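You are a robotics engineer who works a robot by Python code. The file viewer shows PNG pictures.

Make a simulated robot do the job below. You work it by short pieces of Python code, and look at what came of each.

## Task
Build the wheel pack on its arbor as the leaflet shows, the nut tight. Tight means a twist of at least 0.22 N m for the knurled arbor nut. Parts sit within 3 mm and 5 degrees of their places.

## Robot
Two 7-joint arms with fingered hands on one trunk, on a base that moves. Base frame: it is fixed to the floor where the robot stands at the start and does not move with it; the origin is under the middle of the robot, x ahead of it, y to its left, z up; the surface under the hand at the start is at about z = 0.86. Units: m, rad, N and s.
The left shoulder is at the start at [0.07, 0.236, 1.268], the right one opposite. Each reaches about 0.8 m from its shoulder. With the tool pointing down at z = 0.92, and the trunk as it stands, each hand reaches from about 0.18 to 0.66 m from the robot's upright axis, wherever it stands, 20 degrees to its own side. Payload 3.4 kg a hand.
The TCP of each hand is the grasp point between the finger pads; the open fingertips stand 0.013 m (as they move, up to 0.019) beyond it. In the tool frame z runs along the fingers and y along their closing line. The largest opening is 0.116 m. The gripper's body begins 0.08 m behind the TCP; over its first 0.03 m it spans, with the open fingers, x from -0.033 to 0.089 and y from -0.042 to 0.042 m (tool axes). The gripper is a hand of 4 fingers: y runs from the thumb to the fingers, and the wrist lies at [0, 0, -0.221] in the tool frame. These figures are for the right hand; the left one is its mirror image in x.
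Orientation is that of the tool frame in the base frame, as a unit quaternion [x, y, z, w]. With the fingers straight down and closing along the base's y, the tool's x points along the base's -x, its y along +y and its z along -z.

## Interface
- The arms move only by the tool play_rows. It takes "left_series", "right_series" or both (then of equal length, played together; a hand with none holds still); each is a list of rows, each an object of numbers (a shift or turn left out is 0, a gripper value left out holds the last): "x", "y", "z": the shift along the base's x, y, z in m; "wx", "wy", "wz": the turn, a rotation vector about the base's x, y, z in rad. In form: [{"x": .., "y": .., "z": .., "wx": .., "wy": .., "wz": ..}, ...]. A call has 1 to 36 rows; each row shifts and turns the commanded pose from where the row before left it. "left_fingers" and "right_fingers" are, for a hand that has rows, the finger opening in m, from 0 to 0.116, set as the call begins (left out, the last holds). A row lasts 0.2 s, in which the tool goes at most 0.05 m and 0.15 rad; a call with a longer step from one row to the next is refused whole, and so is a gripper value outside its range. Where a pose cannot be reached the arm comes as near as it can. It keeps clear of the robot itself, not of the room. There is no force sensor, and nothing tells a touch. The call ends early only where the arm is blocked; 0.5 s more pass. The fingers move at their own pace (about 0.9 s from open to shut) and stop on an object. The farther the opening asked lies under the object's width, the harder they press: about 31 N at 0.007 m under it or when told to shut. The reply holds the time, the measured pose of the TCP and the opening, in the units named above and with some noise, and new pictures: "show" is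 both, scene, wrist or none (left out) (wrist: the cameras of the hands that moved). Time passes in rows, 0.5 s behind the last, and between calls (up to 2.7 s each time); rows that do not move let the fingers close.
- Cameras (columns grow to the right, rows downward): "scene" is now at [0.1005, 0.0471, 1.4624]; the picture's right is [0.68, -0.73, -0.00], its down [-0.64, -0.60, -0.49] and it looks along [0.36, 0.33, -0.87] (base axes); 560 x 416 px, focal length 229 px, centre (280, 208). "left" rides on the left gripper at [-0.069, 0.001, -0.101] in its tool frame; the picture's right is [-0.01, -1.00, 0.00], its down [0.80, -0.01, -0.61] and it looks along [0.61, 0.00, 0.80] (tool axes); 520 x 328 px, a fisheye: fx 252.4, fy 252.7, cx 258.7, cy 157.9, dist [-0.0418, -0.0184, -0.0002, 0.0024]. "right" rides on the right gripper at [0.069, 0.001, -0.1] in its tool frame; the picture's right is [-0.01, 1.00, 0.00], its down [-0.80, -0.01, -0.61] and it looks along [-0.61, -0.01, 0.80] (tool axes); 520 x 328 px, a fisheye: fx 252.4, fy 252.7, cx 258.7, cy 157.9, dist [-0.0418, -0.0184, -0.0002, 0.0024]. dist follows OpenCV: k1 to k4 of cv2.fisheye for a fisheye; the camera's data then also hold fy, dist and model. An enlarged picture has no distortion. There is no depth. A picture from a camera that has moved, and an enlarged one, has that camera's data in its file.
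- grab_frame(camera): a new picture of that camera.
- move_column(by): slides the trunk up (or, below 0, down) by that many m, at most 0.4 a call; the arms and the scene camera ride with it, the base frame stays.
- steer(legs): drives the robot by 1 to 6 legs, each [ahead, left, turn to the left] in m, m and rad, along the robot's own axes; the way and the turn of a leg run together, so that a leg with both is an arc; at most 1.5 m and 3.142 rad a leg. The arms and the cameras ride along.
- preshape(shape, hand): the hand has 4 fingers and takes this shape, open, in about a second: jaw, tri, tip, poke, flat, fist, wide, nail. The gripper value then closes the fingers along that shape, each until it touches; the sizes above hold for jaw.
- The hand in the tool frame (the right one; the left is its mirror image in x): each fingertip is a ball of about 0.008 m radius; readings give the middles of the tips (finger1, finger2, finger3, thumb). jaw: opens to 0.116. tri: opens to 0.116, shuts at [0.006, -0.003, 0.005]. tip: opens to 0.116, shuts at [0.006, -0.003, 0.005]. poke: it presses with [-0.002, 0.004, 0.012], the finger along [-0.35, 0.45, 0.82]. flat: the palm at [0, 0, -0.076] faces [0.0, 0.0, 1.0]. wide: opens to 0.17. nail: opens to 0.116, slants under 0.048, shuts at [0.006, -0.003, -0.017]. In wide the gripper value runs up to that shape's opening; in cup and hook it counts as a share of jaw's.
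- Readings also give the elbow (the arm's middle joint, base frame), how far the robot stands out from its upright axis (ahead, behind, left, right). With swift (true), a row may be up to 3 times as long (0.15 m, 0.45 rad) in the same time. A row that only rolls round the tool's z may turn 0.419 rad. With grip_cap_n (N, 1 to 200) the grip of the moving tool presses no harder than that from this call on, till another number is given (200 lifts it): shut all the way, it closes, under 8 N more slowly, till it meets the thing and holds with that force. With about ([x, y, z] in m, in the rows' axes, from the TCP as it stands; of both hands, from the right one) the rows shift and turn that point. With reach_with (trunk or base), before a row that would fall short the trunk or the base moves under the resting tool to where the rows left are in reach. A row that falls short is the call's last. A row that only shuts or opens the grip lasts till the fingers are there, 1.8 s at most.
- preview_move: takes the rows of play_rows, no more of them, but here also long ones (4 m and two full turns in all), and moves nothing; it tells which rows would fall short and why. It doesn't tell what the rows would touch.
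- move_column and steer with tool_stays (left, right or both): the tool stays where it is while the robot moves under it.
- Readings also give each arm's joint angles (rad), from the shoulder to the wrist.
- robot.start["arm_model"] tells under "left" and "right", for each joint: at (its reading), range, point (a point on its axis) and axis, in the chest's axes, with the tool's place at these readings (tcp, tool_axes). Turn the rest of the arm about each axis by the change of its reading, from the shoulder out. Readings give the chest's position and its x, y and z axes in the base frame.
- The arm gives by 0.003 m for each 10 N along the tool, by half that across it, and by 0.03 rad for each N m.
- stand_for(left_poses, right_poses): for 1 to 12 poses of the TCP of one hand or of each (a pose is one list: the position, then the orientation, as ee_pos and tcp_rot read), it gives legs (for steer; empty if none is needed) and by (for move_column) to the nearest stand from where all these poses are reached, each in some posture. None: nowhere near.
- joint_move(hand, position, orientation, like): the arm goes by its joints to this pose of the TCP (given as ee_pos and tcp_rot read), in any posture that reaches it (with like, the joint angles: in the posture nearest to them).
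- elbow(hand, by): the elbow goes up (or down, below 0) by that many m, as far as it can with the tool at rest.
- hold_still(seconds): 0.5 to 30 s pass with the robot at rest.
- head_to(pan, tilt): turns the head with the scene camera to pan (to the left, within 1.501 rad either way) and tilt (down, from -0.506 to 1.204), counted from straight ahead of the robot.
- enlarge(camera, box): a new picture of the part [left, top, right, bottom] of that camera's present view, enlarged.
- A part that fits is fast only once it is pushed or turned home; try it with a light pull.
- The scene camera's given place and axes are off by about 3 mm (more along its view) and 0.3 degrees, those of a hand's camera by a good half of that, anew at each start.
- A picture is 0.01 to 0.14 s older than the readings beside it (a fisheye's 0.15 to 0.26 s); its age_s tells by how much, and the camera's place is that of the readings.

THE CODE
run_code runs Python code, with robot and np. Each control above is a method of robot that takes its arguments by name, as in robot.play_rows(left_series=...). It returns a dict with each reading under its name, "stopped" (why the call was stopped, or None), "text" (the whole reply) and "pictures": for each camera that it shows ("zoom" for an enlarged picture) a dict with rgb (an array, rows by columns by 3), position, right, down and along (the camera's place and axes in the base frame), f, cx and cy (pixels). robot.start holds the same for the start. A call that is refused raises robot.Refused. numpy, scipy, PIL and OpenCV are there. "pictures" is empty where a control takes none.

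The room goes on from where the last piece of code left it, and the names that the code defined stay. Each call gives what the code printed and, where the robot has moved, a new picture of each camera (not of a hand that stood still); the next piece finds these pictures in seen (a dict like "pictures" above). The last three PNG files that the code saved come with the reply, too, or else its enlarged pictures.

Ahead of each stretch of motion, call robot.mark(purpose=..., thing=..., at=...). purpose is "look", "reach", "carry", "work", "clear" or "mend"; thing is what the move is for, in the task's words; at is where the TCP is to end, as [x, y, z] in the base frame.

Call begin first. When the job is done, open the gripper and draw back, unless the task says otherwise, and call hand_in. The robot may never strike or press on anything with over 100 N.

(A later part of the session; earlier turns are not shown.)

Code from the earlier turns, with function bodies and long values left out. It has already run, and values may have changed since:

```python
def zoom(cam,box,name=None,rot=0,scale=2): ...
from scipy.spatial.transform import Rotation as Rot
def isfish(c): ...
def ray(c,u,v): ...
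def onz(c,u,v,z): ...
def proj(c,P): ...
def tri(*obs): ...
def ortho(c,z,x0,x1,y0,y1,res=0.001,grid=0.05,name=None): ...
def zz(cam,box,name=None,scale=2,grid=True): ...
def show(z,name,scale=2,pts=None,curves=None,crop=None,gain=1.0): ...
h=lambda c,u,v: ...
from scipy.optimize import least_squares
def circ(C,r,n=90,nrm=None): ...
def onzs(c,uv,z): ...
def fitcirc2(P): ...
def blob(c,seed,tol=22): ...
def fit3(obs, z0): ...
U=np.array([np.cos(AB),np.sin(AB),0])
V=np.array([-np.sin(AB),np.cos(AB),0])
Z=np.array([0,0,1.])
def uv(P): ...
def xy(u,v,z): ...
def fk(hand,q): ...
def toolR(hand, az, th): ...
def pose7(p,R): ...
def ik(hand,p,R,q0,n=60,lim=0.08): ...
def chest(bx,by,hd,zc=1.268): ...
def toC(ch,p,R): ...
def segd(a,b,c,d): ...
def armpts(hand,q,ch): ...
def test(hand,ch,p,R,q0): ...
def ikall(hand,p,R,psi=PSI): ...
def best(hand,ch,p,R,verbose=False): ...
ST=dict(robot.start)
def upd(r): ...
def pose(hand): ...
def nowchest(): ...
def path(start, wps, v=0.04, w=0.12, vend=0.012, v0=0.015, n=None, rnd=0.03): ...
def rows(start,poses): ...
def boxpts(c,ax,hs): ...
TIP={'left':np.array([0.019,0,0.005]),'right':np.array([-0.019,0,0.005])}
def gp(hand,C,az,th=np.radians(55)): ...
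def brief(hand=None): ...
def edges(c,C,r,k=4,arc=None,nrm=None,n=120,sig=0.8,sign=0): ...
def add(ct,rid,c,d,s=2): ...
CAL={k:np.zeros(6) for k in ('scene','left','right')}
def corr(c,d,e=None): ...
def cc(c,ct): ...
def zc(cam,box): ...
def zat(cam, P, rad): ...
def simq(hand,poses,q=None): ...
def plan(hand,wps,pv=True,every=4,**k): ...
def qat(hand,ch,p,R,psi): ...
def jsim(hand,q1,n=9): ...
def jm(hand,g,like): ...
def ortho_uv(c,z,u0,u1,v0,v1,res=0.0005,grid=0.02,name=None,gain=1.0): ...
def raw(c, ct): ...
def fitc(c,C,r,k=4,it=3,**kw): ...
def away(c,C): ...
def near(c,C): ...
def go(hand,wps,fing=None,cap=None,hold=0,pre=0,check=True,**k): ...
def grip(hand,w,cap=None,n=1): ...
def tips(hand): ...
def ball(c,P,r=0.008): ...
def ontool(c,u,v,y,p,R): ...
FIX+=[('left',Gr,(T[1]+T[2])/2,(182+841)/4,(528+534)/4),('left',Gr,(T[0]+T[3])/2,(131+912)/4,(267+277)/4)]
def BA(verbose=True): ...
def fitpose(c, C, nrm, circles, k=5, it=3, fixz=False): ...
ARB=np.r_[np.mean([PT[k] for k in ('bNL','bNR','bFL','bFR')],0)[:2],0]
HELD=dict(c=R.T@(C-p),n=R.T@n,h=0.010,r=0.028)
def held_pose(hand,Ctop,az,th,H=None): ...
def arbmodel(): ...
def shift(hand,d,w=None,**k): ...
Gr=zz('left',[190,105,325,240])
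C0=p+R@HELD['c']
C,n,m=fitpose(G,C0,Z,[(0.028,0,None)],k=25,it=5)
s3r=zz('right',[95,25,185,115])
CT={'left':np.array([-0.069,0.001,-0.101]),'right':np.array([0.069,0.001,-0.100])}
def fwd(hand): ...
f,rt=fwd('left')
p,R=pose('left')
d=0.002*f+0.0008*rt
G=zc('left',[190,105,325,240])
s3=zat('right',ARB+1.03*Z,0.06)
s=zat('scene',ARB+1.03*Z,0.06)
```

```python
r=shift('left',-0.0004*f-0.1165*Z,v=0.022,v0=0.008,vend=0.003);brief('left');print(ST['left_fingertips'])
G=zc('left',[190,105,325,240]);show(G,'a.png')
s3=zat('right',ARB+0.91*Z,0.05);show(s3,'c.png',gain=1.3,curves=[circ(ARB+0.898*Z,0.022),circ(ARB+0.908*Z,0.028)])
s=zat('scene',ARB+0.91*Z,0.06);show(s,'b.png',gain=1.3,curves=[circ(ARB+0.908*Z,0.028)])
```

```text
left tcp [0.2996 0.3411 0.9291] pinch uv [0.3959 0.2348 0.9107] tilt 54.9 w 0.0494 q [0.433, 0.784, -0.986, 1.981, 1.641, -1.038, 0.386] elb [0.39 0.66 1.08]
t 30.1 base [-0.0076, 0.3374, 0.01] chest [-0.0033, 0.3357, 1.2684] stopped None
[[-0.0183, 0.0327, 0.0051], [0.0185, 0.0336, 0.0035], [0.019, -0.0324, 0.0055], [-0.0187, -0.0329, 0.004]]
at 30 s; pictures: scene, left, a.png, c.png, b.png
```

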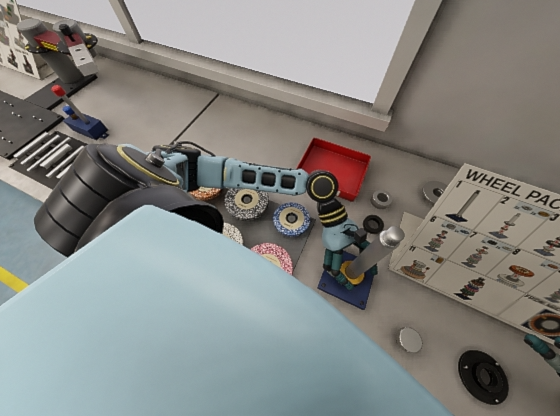

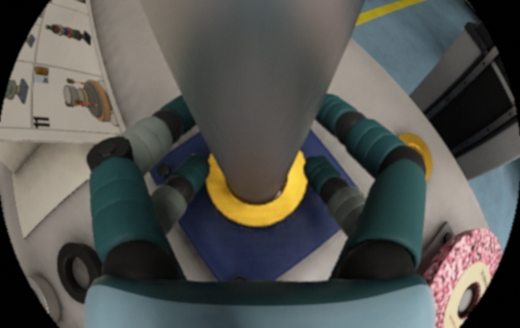

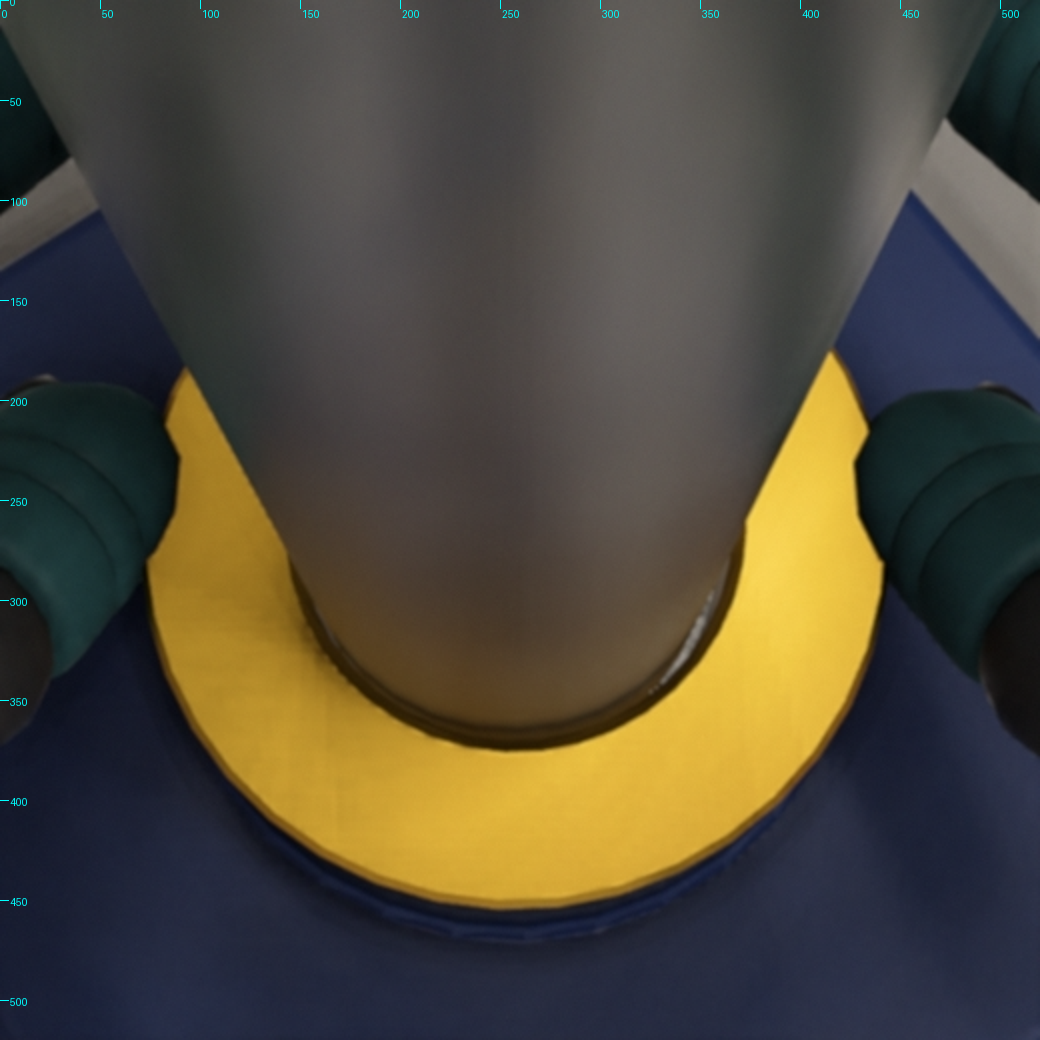

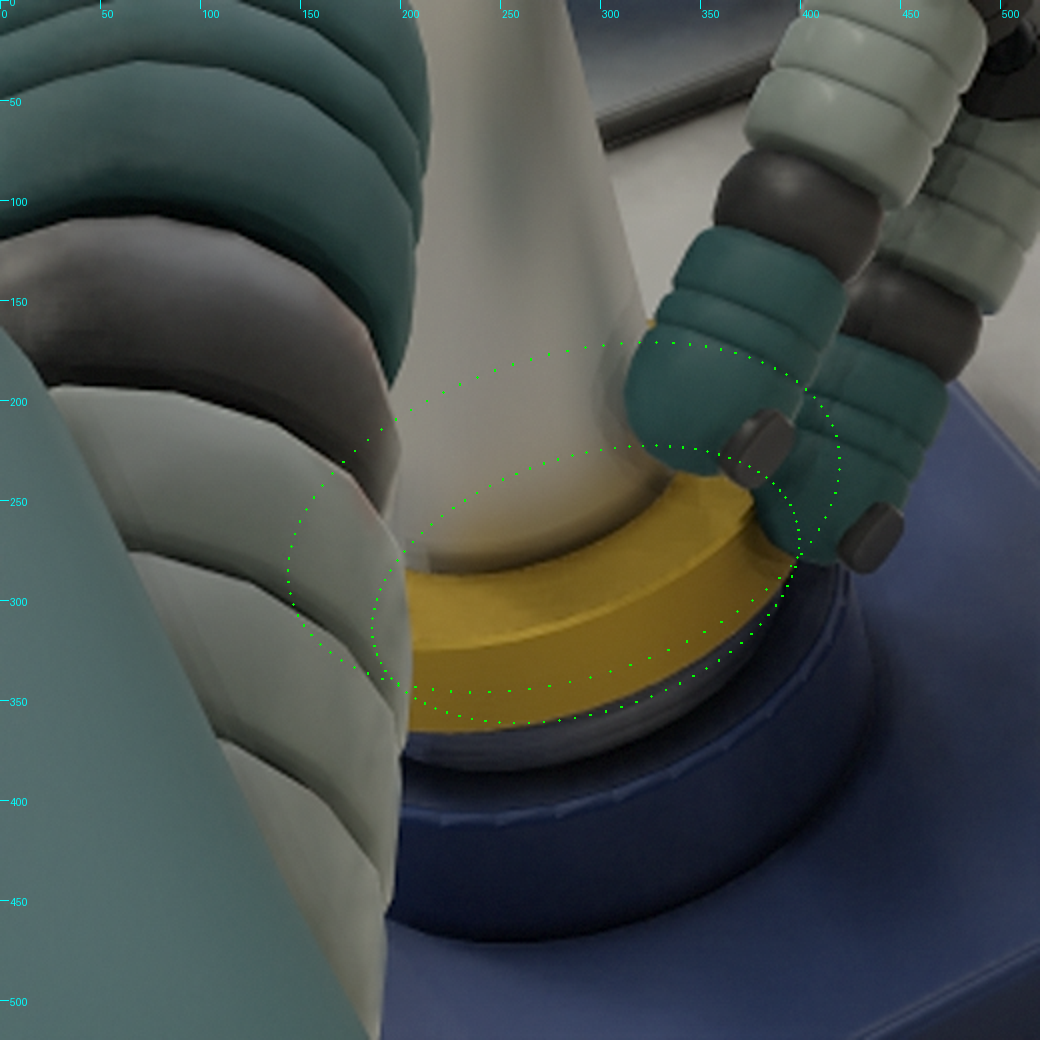

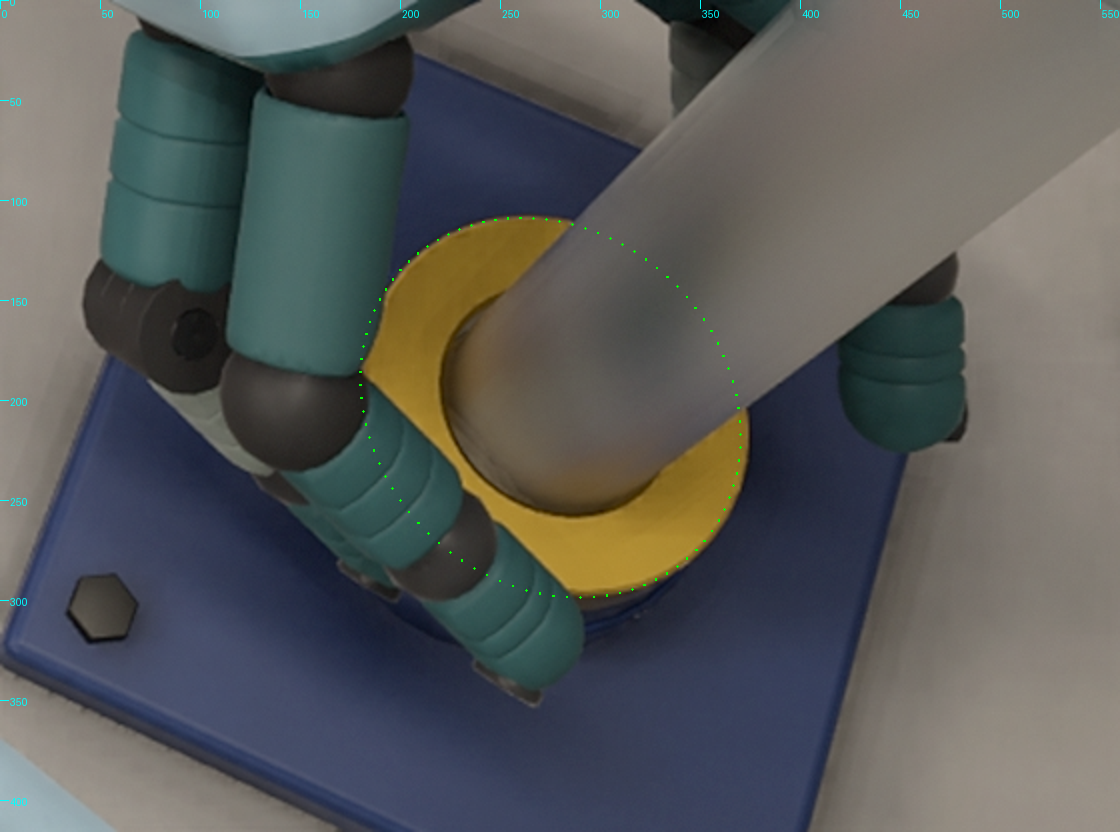

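```python
r=shift('left',-0.0005*rt-0.002*Z,n=1)
robot.mark(purpose='clear',thing='brass ring',at=gp('left',xy(0.56,0.30,1.08),-1.6)[0].tolist())
p,R=pose('left')
r=go('left',[(p-0.03*f+0.015*Z,R),(p-0.075*f+0.06*Z,R),gp('left',xy(0.58,0.30,1.09),-1.55)],fing=0.10,pre=1,v=0.04,v0=0.008,rnd=0.03);brief('left')
FL=xy(0.7532,0.0606,0.872)
for dz in (-0.06,-0.1,-0.13):
    c=nowchest();c=(c[0]+dz*Z,c[1])
    for az in (-1.0,-1.15,-1.3): print(dz,az,qat('left',c,*gp('left',FL,az),60))
    print('   place',qat('left',c,*gp('left',ARB+1.175*Z,-2.2),60),qat('left',c,*gp('left',ARB+1.02*Z,-2.2),60))
s3=zat('right',ARB+0.91*Z,0.05);show(s3,'c.png',gain=1.3,curves=[circ(ARB+0.898*Z,0.022),circ(ARB+0.908*Z,0.028)])
s=zat('scene',ARB+0.91*Z,0.06);show(s,'b.png',gain=1.3,curves=[circ(ARB+0.908*Z,0.028)])
```

```text
left tcp [0.4605 0.4605 1.1052] pinch uv [0.582  0.2987 1.0868] tilt 54.9 w 0.1013 q [0.644, 1.115, -0.635, 2.08, 1.773, -0.955, 0.979] elb [0.41 0.72 1.17]
t 34.5 base [-0.0076, 0.3374, 0.01] chest [-0.0039, 0.3357, 1.2676] stopped None
-0.06 -1.0 ([(array([ 1.06,  0.04, -1.18,  0.74,  1.06, -0.45,  1.46]), 0.45), (array([ 1.06,  0.04, -1.18,  0.74, -2.08,  0.45, -1.68]), 0.45)], array([0.47, 0.44, 1.08]))
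-0.06 -1.15 ([(array([ 1.1 ,  0.  , -1.16,  0.57,  1.53, -0.5 ,  0.9 ]), 0.4), (array([ 1.1 ,  0.  , -1.16,  0.57, -1.61,  0.5 , -2.24]), 0.4)], array([0.47, 0.42, 1.09]))
-0.06 -1.3 None
   place ([(array([ 1.16,  0.74, -0.73,  2.17,  2.09, -1.34,  1.11]), 0.34), (array([ 1.16,  0.74, -0.73,  2.17, -1.05,  1.34, -2.03]), 0.34)], array([0.49, 0.62, 1.14])) ([(array([ 0.71,  0.83, -0.81,  2.25,  1.81, -1.21,  0.81]), 0.27), (array([ 0.71,  0.83, -0.81,  2.25, -1.33,  1.21, -2.33]), 0.27)], array([0.44, 0.66, 1.07]))
-0.1 -1.0 ([(array([ 1.09,  0.1 , -1.16,  0.88,  0.98, -0.55,  1.58]), 0.5), (array([ 1.09,  0.1 , -1.16,  0.88, -2.16,  0.55, -1.56]), 0.5)], array([0.48, 0.45, 1.05]))
-0.1 -1.15 ([(array([ 1.12,  0.08, -1.14,  0.75,  1.36, -0.57,  1.12]), 0.48), (array([ 1.12,  0.08, -1.14,  0.75, -1.78,  0.57, -2.02]), 0.48)], array([0.48, 0.44, 1.06]))
-0.1 -1.3 ([(array([ 1.18, -0.  , -1.13,  0.51,  1.72, -0.67,  0.65]), 0.4), (array([ 1.18, -0.  , -1.13,  0.51, -1.42,  0.67, -2.49]), 0.4)], array([0.48, 0.42, 1.07]))
   place ([(array([ 1.29,  0.71, -0.73,  2.11,  2.16, -1.37,  1.16]), 0.41), (array([ 1.29,  0.71, -0.73,  2.11, -0.98,  1.37, -1.98]), 0.41)], array([0.5 , 0.61, 1.13])) ([(array([ 0.81,  0.81, -0.78,  2.26,  1.88, -1.25,  0.9 ]), 0.26), (array([ 0.81,  0.81, -0.78,  2.26, -1.26,  1.25, -2.25]), 0.26)], array([0.45, 0.65, 1.04]))
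-0.13 -1.0 ([(array([ 1.12,  0.13, -1.15,  0.95,  0.96, -0.62,  1.63]), 0.53), (array([ 1.12,  0.13, -1.15,  0.95, -2.18,  0.62, -1.51]), 0.53)], array([0.48, 0.46, 1.03]))
-0.13 -1.15 ([(array([ 1.15,  0.12, -1.13,  0.84,  1.3 , -0.63,  1.22]), 0.52), (array([ 1.15,  0.12, -1.13,  0.84, -1.85,  0.63, -1.93]), 0.52)], array([0.48, 0.45, 1.04]))
-0.13 -1.3 ([(array([ 1.2 ,  0.06, -1.12,  0.64,  1.62, -0.71,  0.79]), 0.46), (array([ 1.2 ,  0.06, -1.12,  0.64, -1.52,  0.71, -2.35]), 0.46)], array([0.48, 0.43, 1.05]))
   place ([(array([ 1.39,  0.68, -0.73,  2.04,  2.21, -1.4 ,  1.19]), 0.47), (array([ 1.39,  0.68, -0.73,  2.04, -0.93,  1.4 , -1.95]), 0.47)], array([0.5 , 0.6 , 1.12])) ([(array([ 0.9 ,  0.8 , -0.76,  2.25,  1.94, -1.28,  0.96]), 0.26), (array([ 0.9 ,  0.8 , -0.76,  2.25, -1.21,  1.28, -2.18]), 0.26)], array([0.46, 0.64, 1.03]))
at 34 s; pictures: scene, left, c.png, b.png
```

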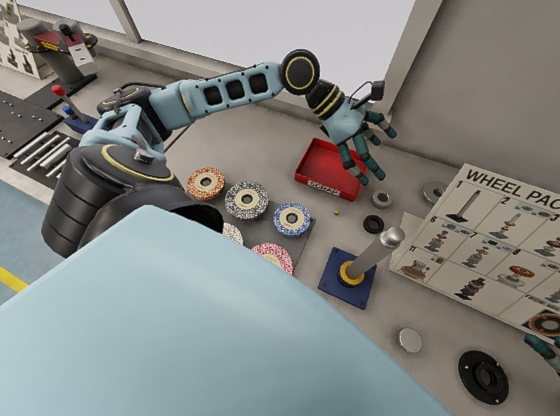

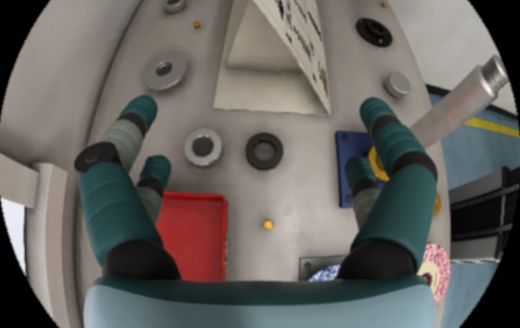

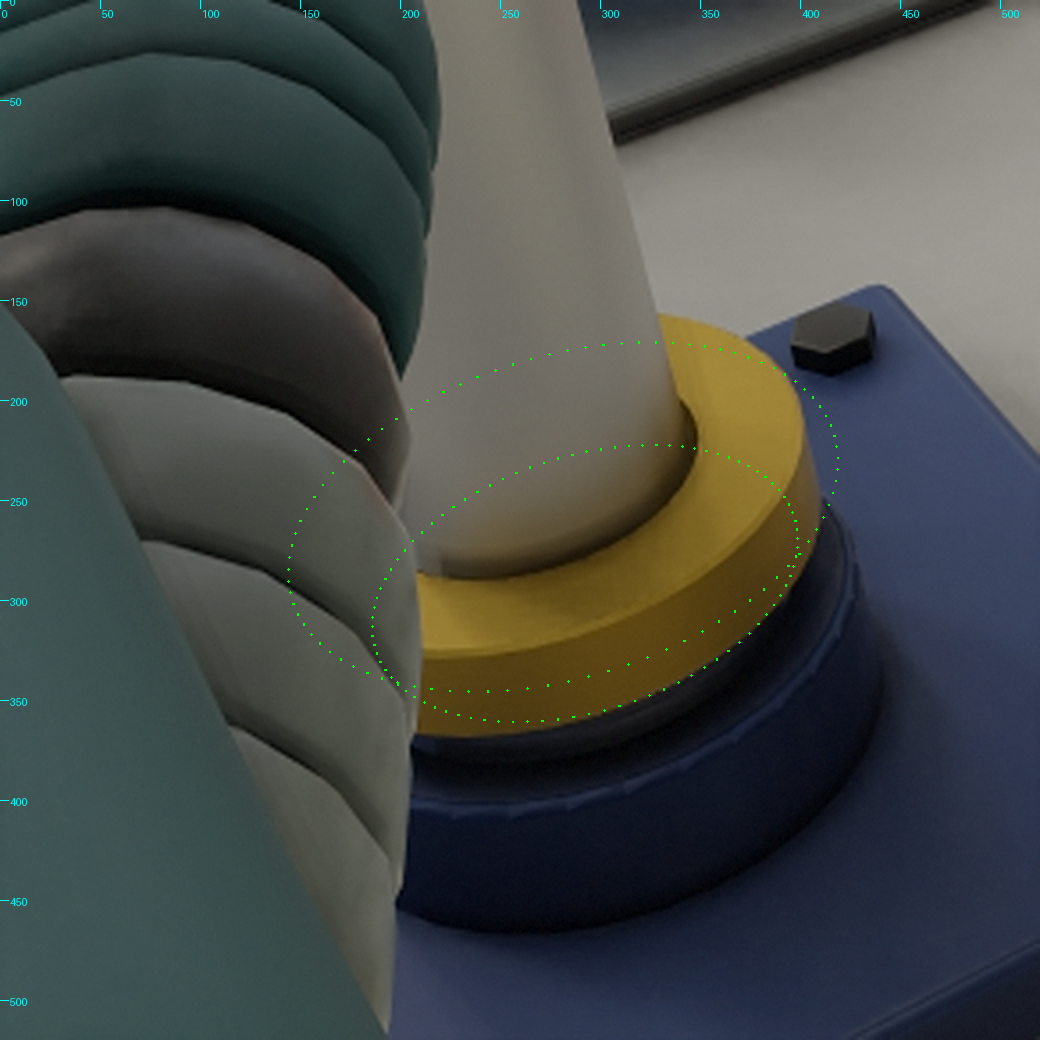

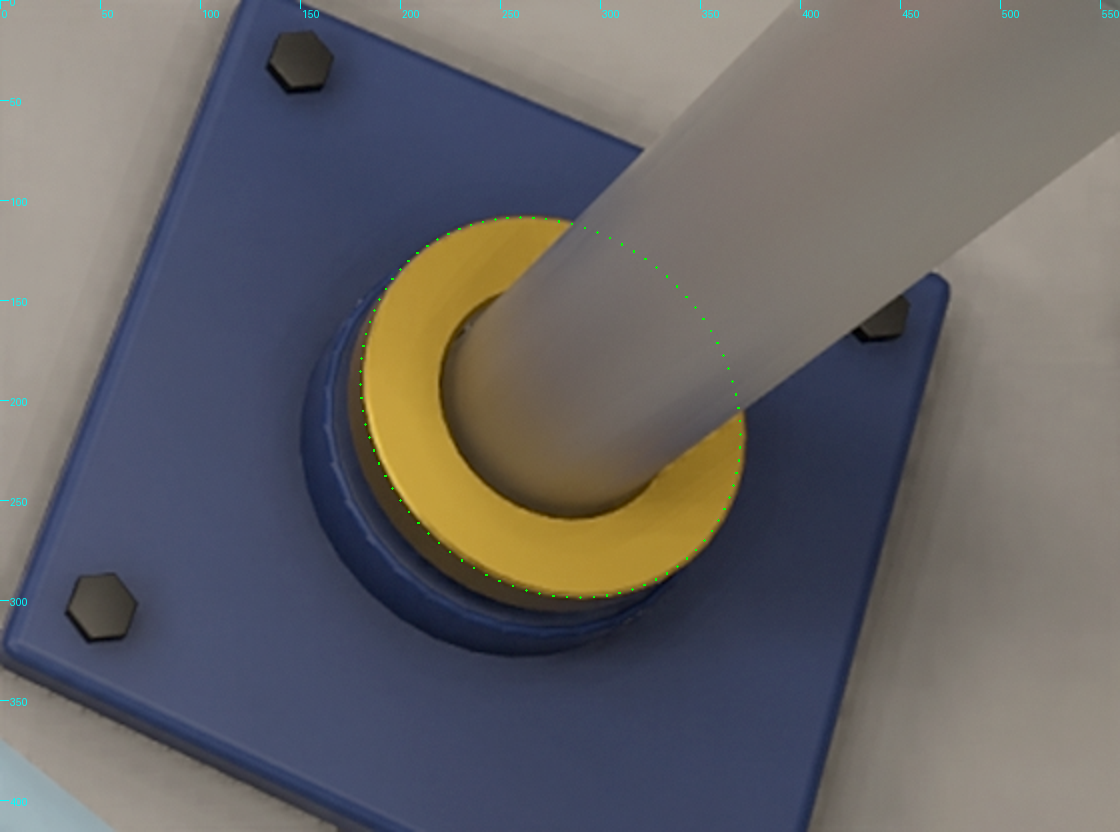

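```python
robot.mark(purpose='reach',thing='inner flange',at=gp('left',FL,-1.1)[0].tolist())
r=upd(robot.move_column(by=-0.09));brief()
wps=[gp('left',xy(0.73,0.21,0.97),-1.2),gp('left',FL+0.045*Z,-1.1)]
rw=plan('left',wps,v=0.04,rnd=0.05,every=2)
```

```text
left tcp [0.4599 0.4605 1.016 ] pinch uv [0.5814 0.2988 0.9976] tilt 55.1 w 0.1013 q [0.661, 1.124, -0.654, 2.08, 1.778, -0.944, 0.979] elb [0.41 0.72 1.09]
right tcp [0.3844 0.0996 1.0282] pinch uv [ 0.4003 -0.0214  1.0097] tilt 94.9 w 0.1158 q [0.047, 1.765, -0.754, 2.005, 0.496, 1.093, 2.232] elb [ 0.03 -0.19  1.21]
t 36.2 base [-0.0076, 0.3374, 0.01] chest [-0.005, 0.3369, 1.1783] stopped None
left 11 rows
   0 True [ 0.69  1.07 -0.68  2.02  1.73 -0.95  1.01] [0.41 0.71 1.08] 0.226
   2 True [ 0.81  0.88 -0.77  1.83  1.53 -0.93  1.13] [0.44 0.67 1.06] 0.257
   4 True [ 0.92  0.67 -0.86  1.58  1.34 -0.89  1.24] [0.47 0.61 1.06] 0.291
   6 True [ 1.    0.44 -0.94  1.33  1.18 -0.81  1.32] [0.48 0.55 1.05] 0.259
   8 True [ 1.05  0.22 -0.99  1.07  1.1  -0.73  1.34] [0.48 0.48 1.06] 0.222
   10 True [ 1.09  0.1  -1.    0.88  1.09 -0.68  1.32] [0.48 0.45 1.07] 0.198
   every row is in reach
at 36 s; pictures: scene, right, left
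```

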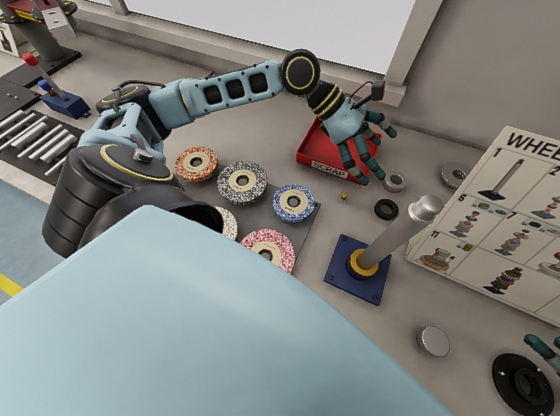

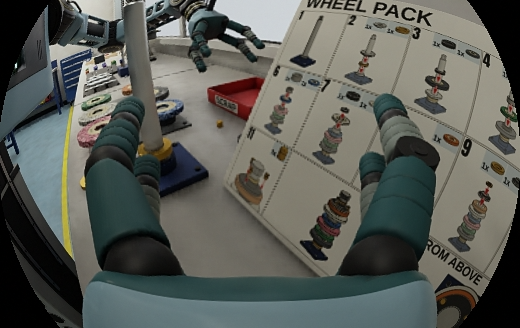

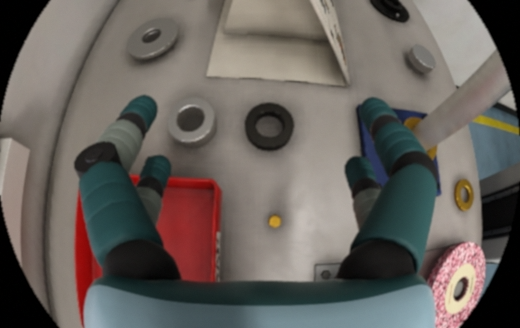

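```python
r=go('left',wps,v=0.04,rnd=0.05,fing=0.104);brief('left')
# camera mount in the tool frame, tied to the fingertips
AT={'left':np.c_[[-0.0075,-1,0],[0.7948,-0.006,-0.6068],[0.6068,-0.005,0.7948]]}
u_,_,vt=np.linalg.svd(AT['left']);AT['left']=u_@vt
def mount(hand,obs):
    A=AT[hand]@Rot.from_rotvec(CAL[hand][:3]).as_matrix()
    def f(x): return np.concatenate([np.cross(P-x,A@d)/0.0005 for P,d in obs]+[(x-CT[hand])/0.0015])
    return least_squares(f,CT[hand]).x
def camdir(c,u,v): d=np.array([(u-c['cx'])/c['f'],(v-c['cy'])/c['f'],1]);return d/np.linalg.norm(d)
MT={'left':mount('left',[(np.array([0.0191,0,0.005]),camdir(FIX[0][1],*FIX[0][3:])),(np.array([-0.0194,-0.0011,0.0047]),camdir(FIX[1][1],*FIX[1][3:]))]),'right':CT['right']}
print(MT)
def tcam(c,hand):
    c=cc(c,hand);p,R=pose(hand);c['pos_given']=c['position'];c['position']=p+R@MT[hand];return c
def zt(hand,box): return tcam(zz(hand,box),hand)
def fitknown(c,C,r,k=10,arc=away,it=4,sign=0):
    # level circle of known radius: 3D centre from one picture
    C=np.array(C,float)
    for i in range(it):
        C2,r2,m,n=fitc(c,C,r,k=k if i==0 else 3,it=2,arc=arc(c,C) if arc else None,sign=sign);C=c['position']+(C2-c['position'])*r/r2
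    return C,m,n
G=zt('left',[150,70,370,270]);print('given-fused',uv(G['pos_given']-G['position']))
o=fitc(G,np.r_[FL[:2],0.8756],0.043,k=16,arc=away(G,FL));print(uv(o[0]),o[1:]);i=fitc(G,o[0],0.0168,k=6,arc=near(G,FL));print(uv(i[0]),i[1:])
show(G,'a.png',curves=[circ(o[0],o[1]),circ(i[0],i[1])]+[ball(G,t) for t in tips('left')],gain=1.4)
```

```text
left tcp [0.7017 0.2883 0.9343] pinch uv [0.7537 0.0585 0.9159] tilt 54.8 w 0.1052 q [1.08, 0.089, -0.981, 0.894, 1.072, -0.689, 1.314] elb [0.48 0.45 1.06]
t 39.0 base [-0.0077, 0.3374, 0.01] chest [-0.0027, 0.3353, 1.1795] stopped None
{'left': array([-0.07022008,  0.00030971, -0.10117658]), 'right': array([ 0.069,  0.001, -0.1  ])}
given-fused [ 0.0002 -0.0013 -0.0023]
[0.7527 0.0618 0.8756] (np.float64(0.044533242209450416), np.float64(9.06969213473191e-06), 71)
[0.7529 0.0617 0.8756] (np.float64(0.016121554905028996), np.float64(7.060489629180308e-05), 71)
at 39 s; pictures: scene, left, a.png
```

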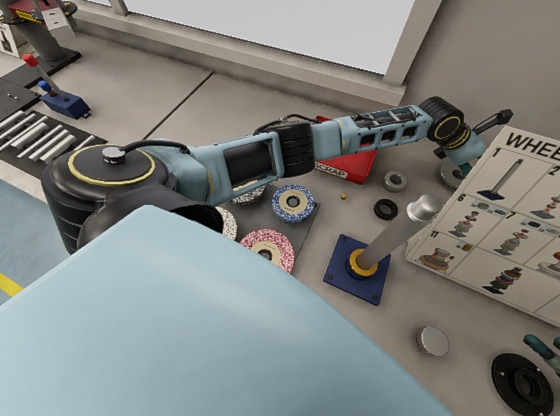

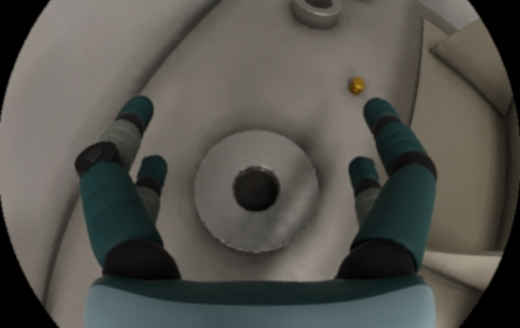

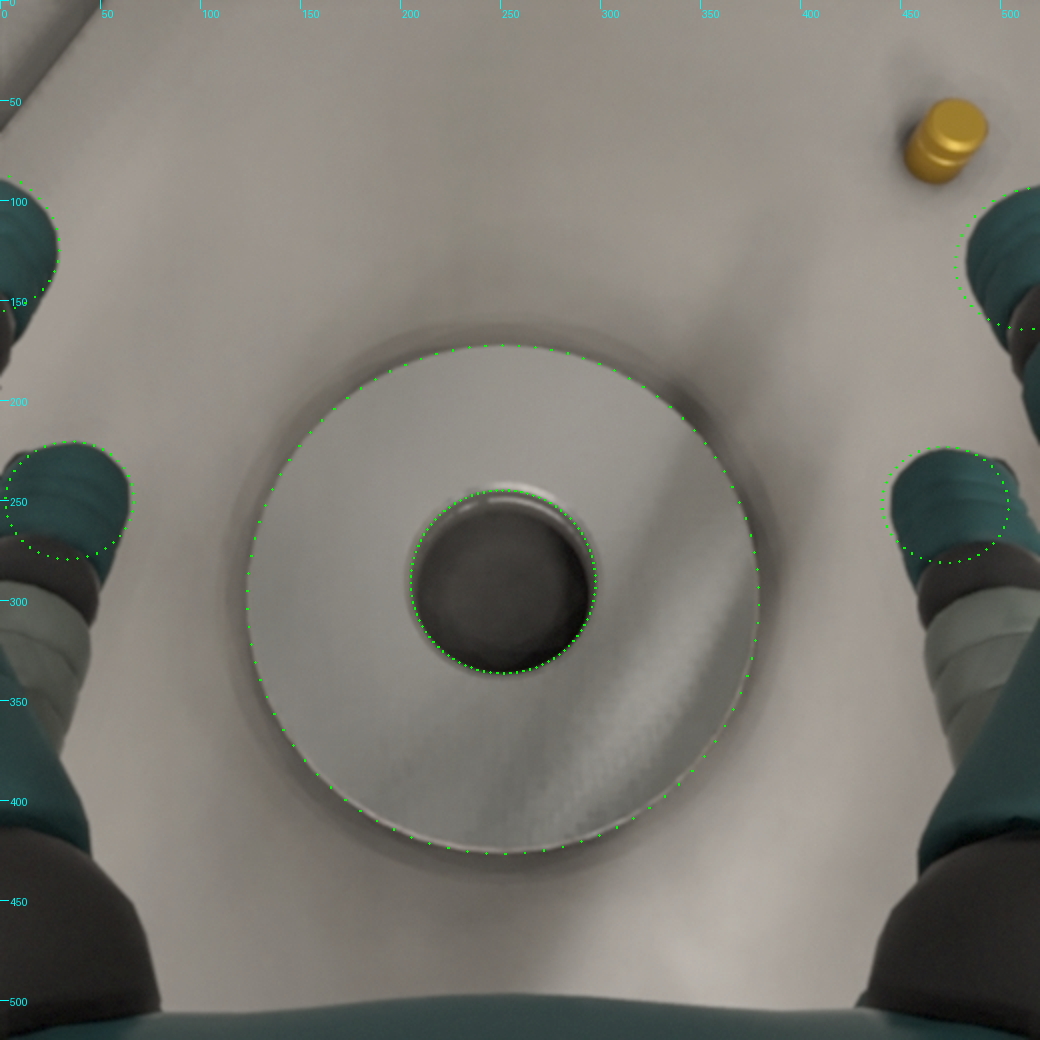

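```python
C,m,n=fitknown(G,o[0],0.044);print(uv(C))
p,R=pose('left')
r=go('left',[(C-0.003*Z-R@TIP['left'],R)],v=0.02,vend=0.004,check=False);brief('left')
G=zt('left',[150,70,370,270]);C,m,n=fitknown(G,C,0.044,k=14);p,R=pose('left');f,rt=fwd('left');d=C-(p+R@TIP['left']);print('rel pinch fwd,right,up',d@f,d@rt,d[2])
show(G,'a.png',curves=[circ(C,0.044)]+[ball(G,t) for t in tips('left')],gain=1.4)
```

```text
[0.7525 0.0622 0.8777]
left tcp [0.7007 0.2925 0.8929] pinch uv [0.7541 0.0628 0.8745] tilt 55.0 w 0.1052 q [1.023, 0.065, -0.97, 0.815, 1.105, -0.614, 1.21] elb [0.46 0.44 1.05]
t 40.3 base [-0.0076, 0.3374, 0.01] chest [-0.0027, 0.3351, 1.1795] stopped None
rel pinch fwd,right,up 0.0007593817052410106 0.0014462427122253153 0.0013211301035847
at 40 s; pictures: scene, left, a.png
```

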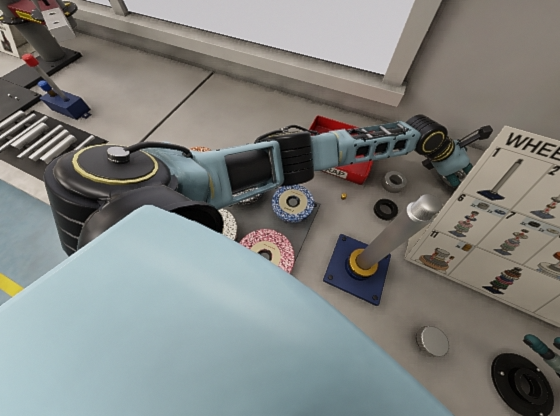

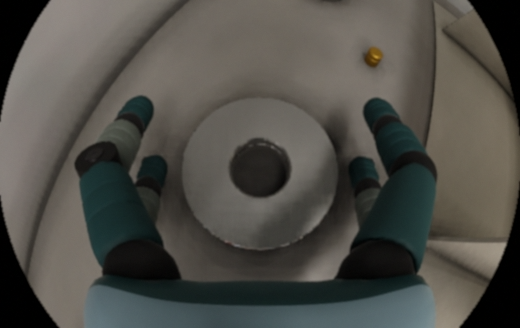

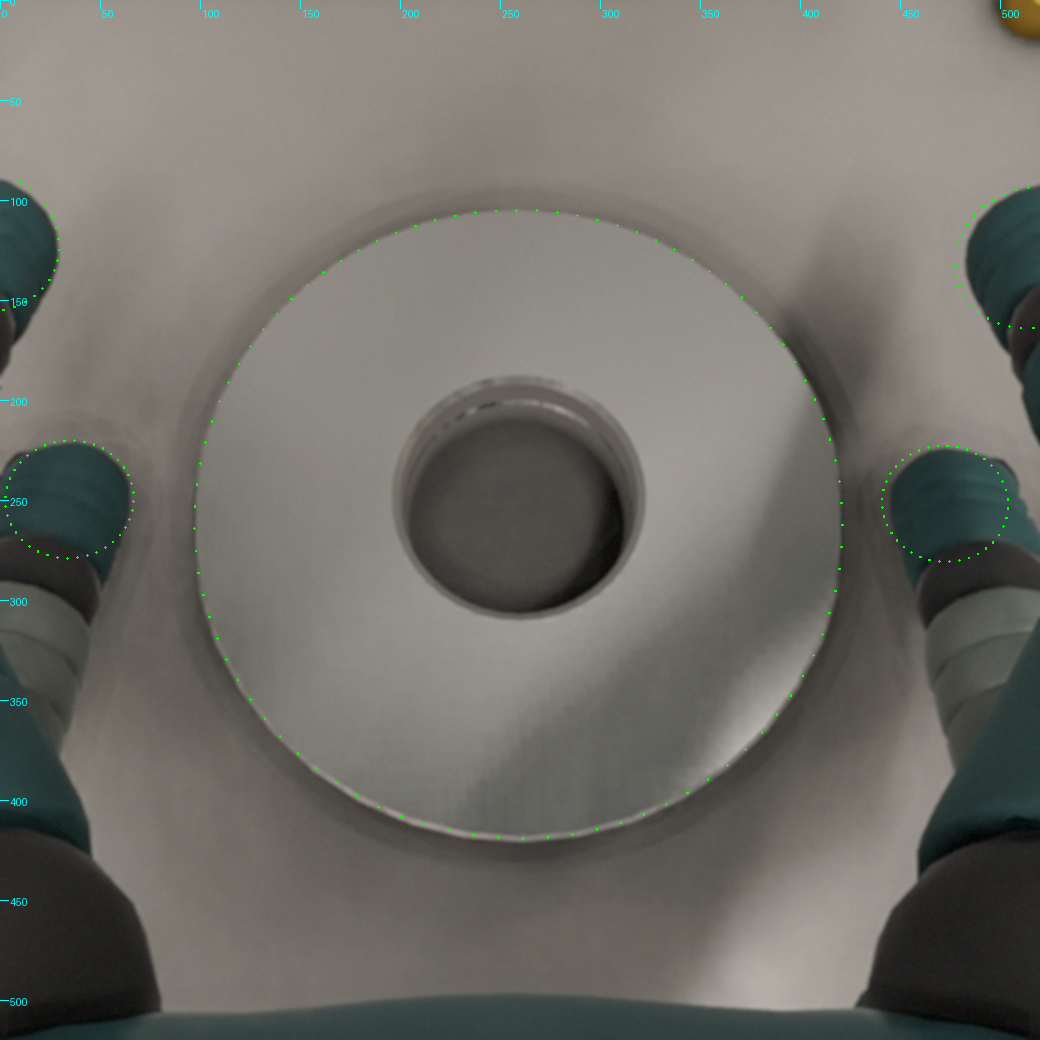

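```python
def close(hand,d,w,n=3,cap=None):
    kw={hand+'_fingers':float(w)}
    if cap is not None: kw['grip_cap_n']=cap
    return upd(robot.play_rows(**{hand+'_series':[dict(x=float(d[0]),y=float(d[1]),z=float(d[2]))]+[dict(x=0.)]*(n-1)},**kw))
r=close('left',0.0007*f+0.001*rt-0.0019*Z,0.080,n=4);print(ST['left_grip_width'],ST['left_fingertips'])
robot.mark(purpose='carry',thing='inner flange',at=gp('left',ARB+0.922*Z,-2.2)[0].tolist())
r=shift('left',0.04*Z,v=0.018,v0=0.004);brief('left');print(ST['left_fingertips'])
def inhand(hand,r,h,box,k=12,name='a.png',rb=0.016,C0=None):
    p,R=pose(hand);G=zt(hand,box);C0=p+R@TIP[hand]+0.003*Z if C0 is None else C0
    C,m,nn=fitknown(G,C0,r,k=k)
    C,n,m=fitpose(G,C,Z,[(r,0,away),(rb,0,near),(rb,-h,away)],k=5)
    f,rt=fwd(hand);d=C-(p+R@TIP[hand]);print('held: fwd %.1f right %.1f up %.1f mm; normal fwd %.1f right %.1f deg; res %.2f'%(d@f*1e3,d@rt*1e3,d[2]*1e3,np.degrees(n@f),np.degrees(n@rt),m*1e3))
    show(G,name,curves=[circ(C,r,nrm=n),circ(C,rb,nrm=n),circ(C-h*n,rb,nrm=n)],gain=1.3)
    return dict(c=R.T@(C-p),n=R.T@n,h=h,r=r)
HELD=inhand('left',0.044,0.0155,[150,70,370,270])
```

```text
0.0809 [[-0.0189, 0.0482, 0.0053], [0.0196, 0.0498, 0.0038], [0.0196, -0.049, 0.0032], [-0.0194, -0.048, 0.0048]]
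left tcp [0.6987 0.2913 0.9307] pinch uv [0.7518 0.0623 0.9123] tilt 54.9 w 0.0804 q [1.073, 0.117, -1.0, 0.929, 1.075, -0.684, 1.337] elb [0.48 0.45 1.06]
t 43.6 base [-0.0077, 0.3374, 0.01] chest [-0.0039, 0.3354, 1.1782] stopped None
[[-0.0189, 0.0482, 0.0053], [0.0186, 0.0477, 0.0052], [0.0183, -0.0469, 0.0049], [-0.0194, -0.048, 0.0048]]
held: fwd -3.6 right 0.5 up 1.4 mm; normal fwd 5.2 right 0.6 deg; res 0.27
at 44 s; pictures: scene, left, a.png
```

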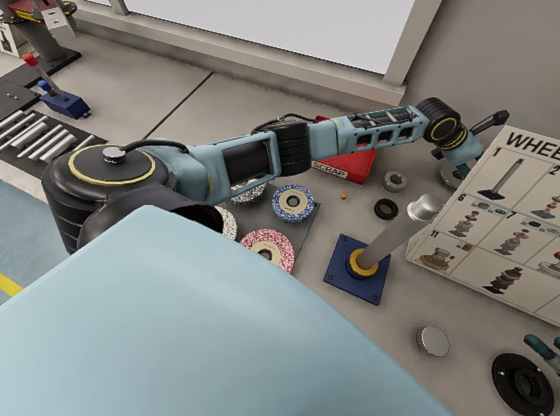

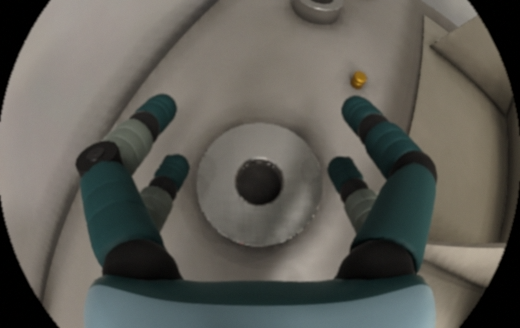

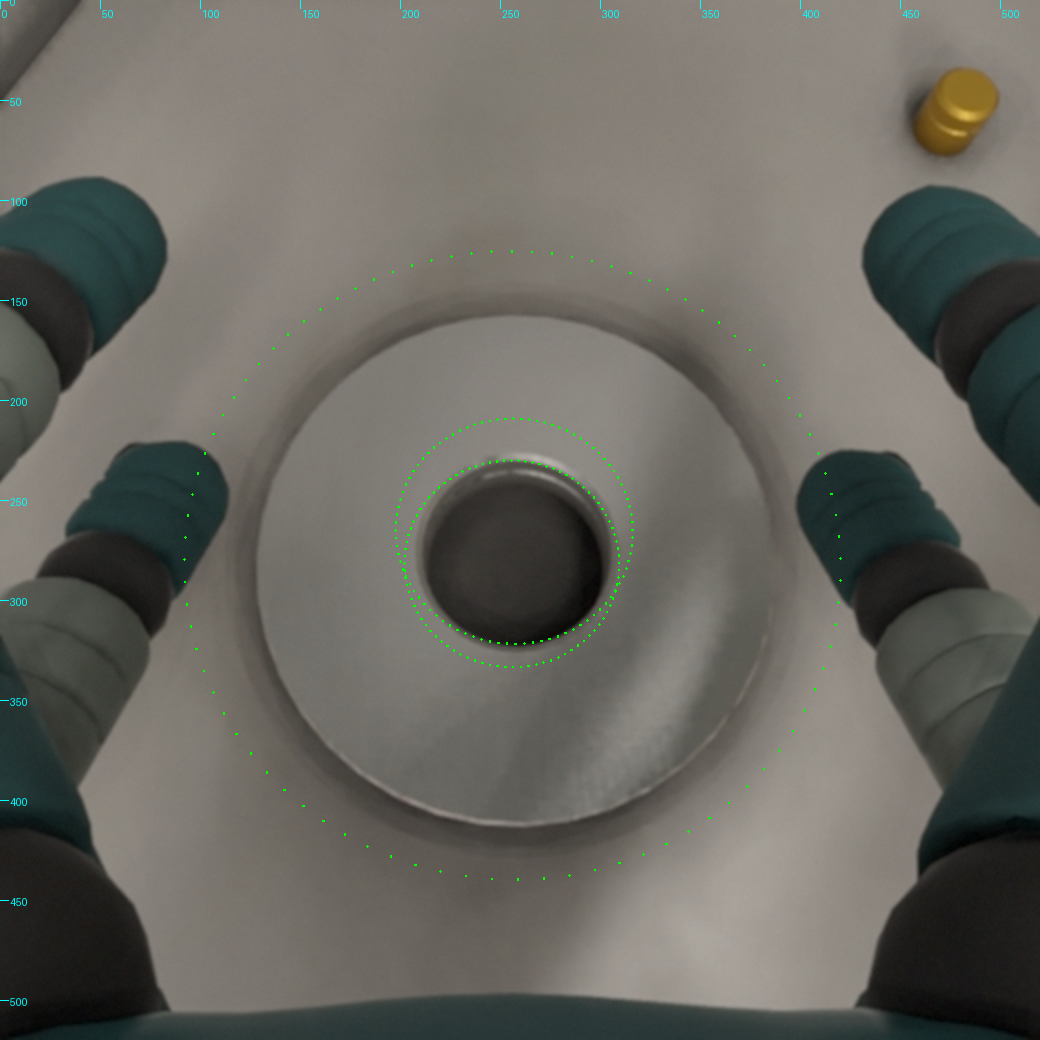

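```python
robot.mark(purpose='mend',thing='inner flange',at=gp('left',FL,-1.1)[0].tolist())
G=zt('left',[150,70,370,270]);C0=onz(G,515/2,562/2,0.8756);C,m,n=fitknown(G,C0,0.044,k=14);print(uv(C),m)
p,R=pose('left')
r=go('left',[(C-0.004*Z-R@TIP['left'],R)],v=0.016,v0=0.002,vend=0.004,check=False,fing=0.102,pre=1);brief('left')
def relpinch(hand,C0,r,box,k=14,name='a.png'):
    G=zt(hand,box);C,m,n=fitknown(G,C0,r,k=k);p,R=pose(hand);f,rt=fwd(hand);d=C-(p+R@TIP[hand]);print('part rel pinch: fwd %.1f right %.1f up %.1f mm'%(d@f*1e3,d@rt*1e3,d[2]*1e3),'res %.2f'%(m*1e3),uv(C))
    show(G,name,curves=[circ(C,r)]+[ball(G,t) for t in tips(hand)],gain=1.4);return d
d=relpinch('left',C,0.044,[150,70,370,270])
```

```text
[0.7512 0.0609 0.8771] 0.00010082457841560644
left tcp [0.697  0.2898 0.8923] pinch uv [0.7497 0.0614 0.8739] tilt 54.8 w 0.102 q [1.028, 0.068, -0.993, 0.822, 1.108, -0.609, 1.23] elb [0.47 0.45 1.05]
t 46.1 base [-0.0076, 0.3374, 0.01] chest [-0.0038, 0.3354, 1.1782] stopped None
part rel pinch: fwd 0.5 right 0.3 up 3.4 mm res 0.08 [0.7496 0.0608 0.8772]
at 46 s; pictures: scene, left, a.png
```

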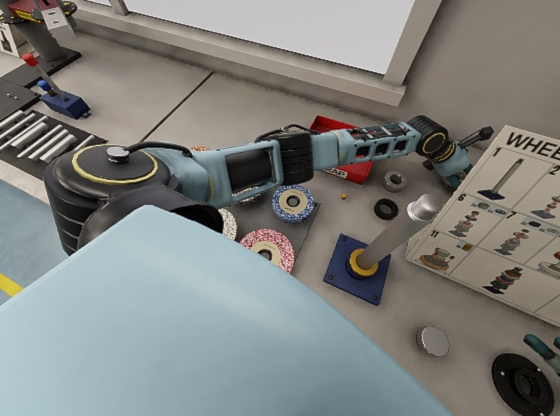

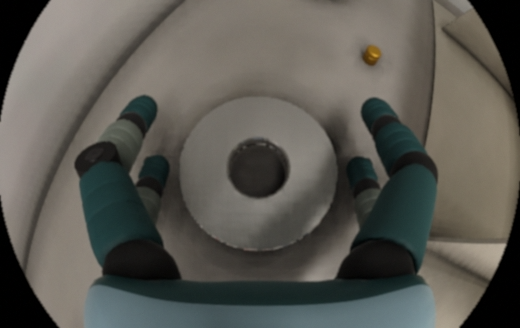

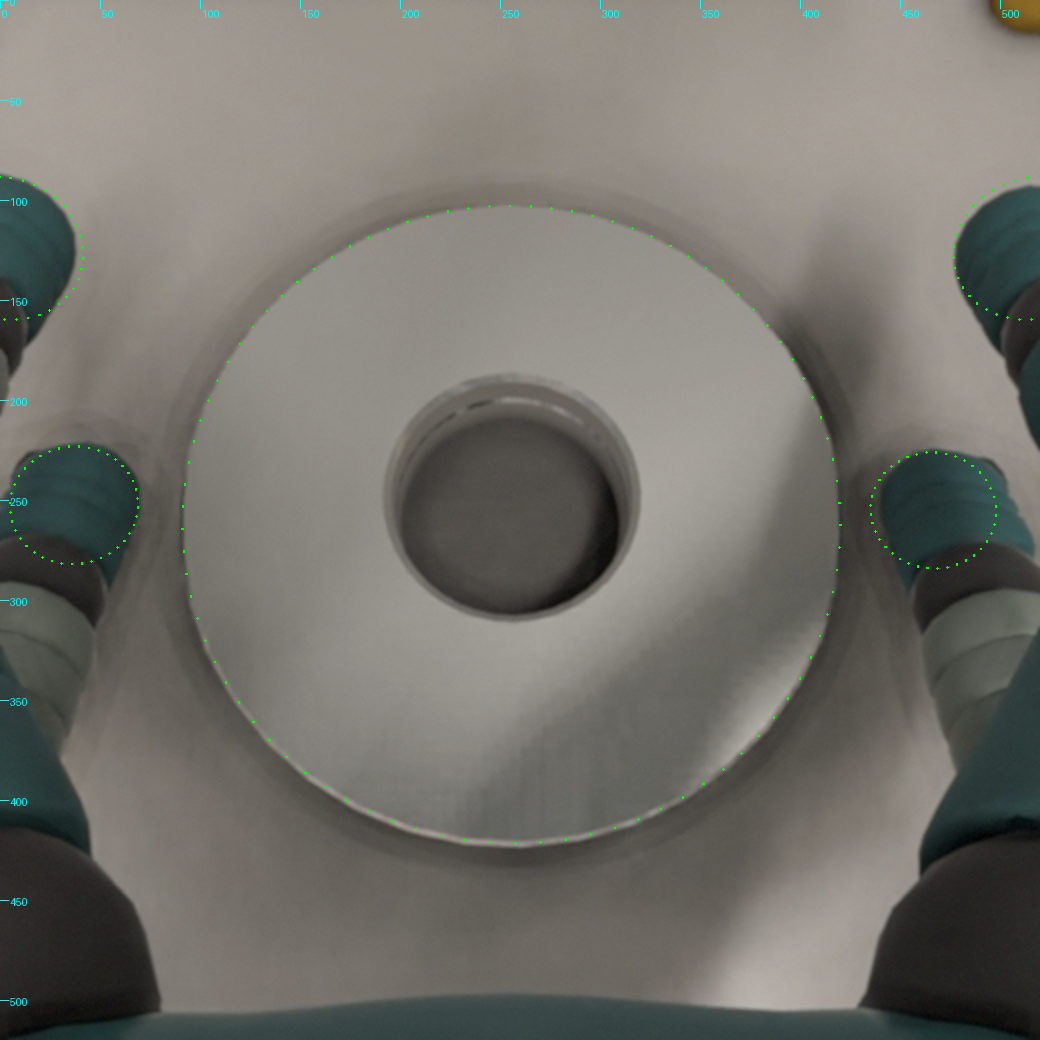

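```python
r=close('left',0.0008*f-0.0008*Z,0.060,n=5);print(ST['left_grip_width'],ST['left_fingertips'])
r=upd(robot.hold_still(seconds=0.5));print(ST['left_grip_width'],ST['left_fingertips'])
d=relpinch('left',C,0.044,[150,70,370,270])
```

```text
0.065 [[-0.0192, 0.0372, 0.0038], [0.019, 0.0495, 0.0042], [0.0197, -0.0493, 0.004], [-0.0194, -0.0367, 0.0053]]
0.065 [[-0.0188, 0.038, 0.0034], [0.019, 0.0495, 0.0042], [0.0193, -0.0476, 0.0048], [-0.0198, -0.0381, 0.0044]]
part rel pinch: fwd -1.1 right -0.1 up 4.9 mm res 0.12 [0.751  0.0597 0.8776]
at 48 s; pictures: scene, left, a.png
```

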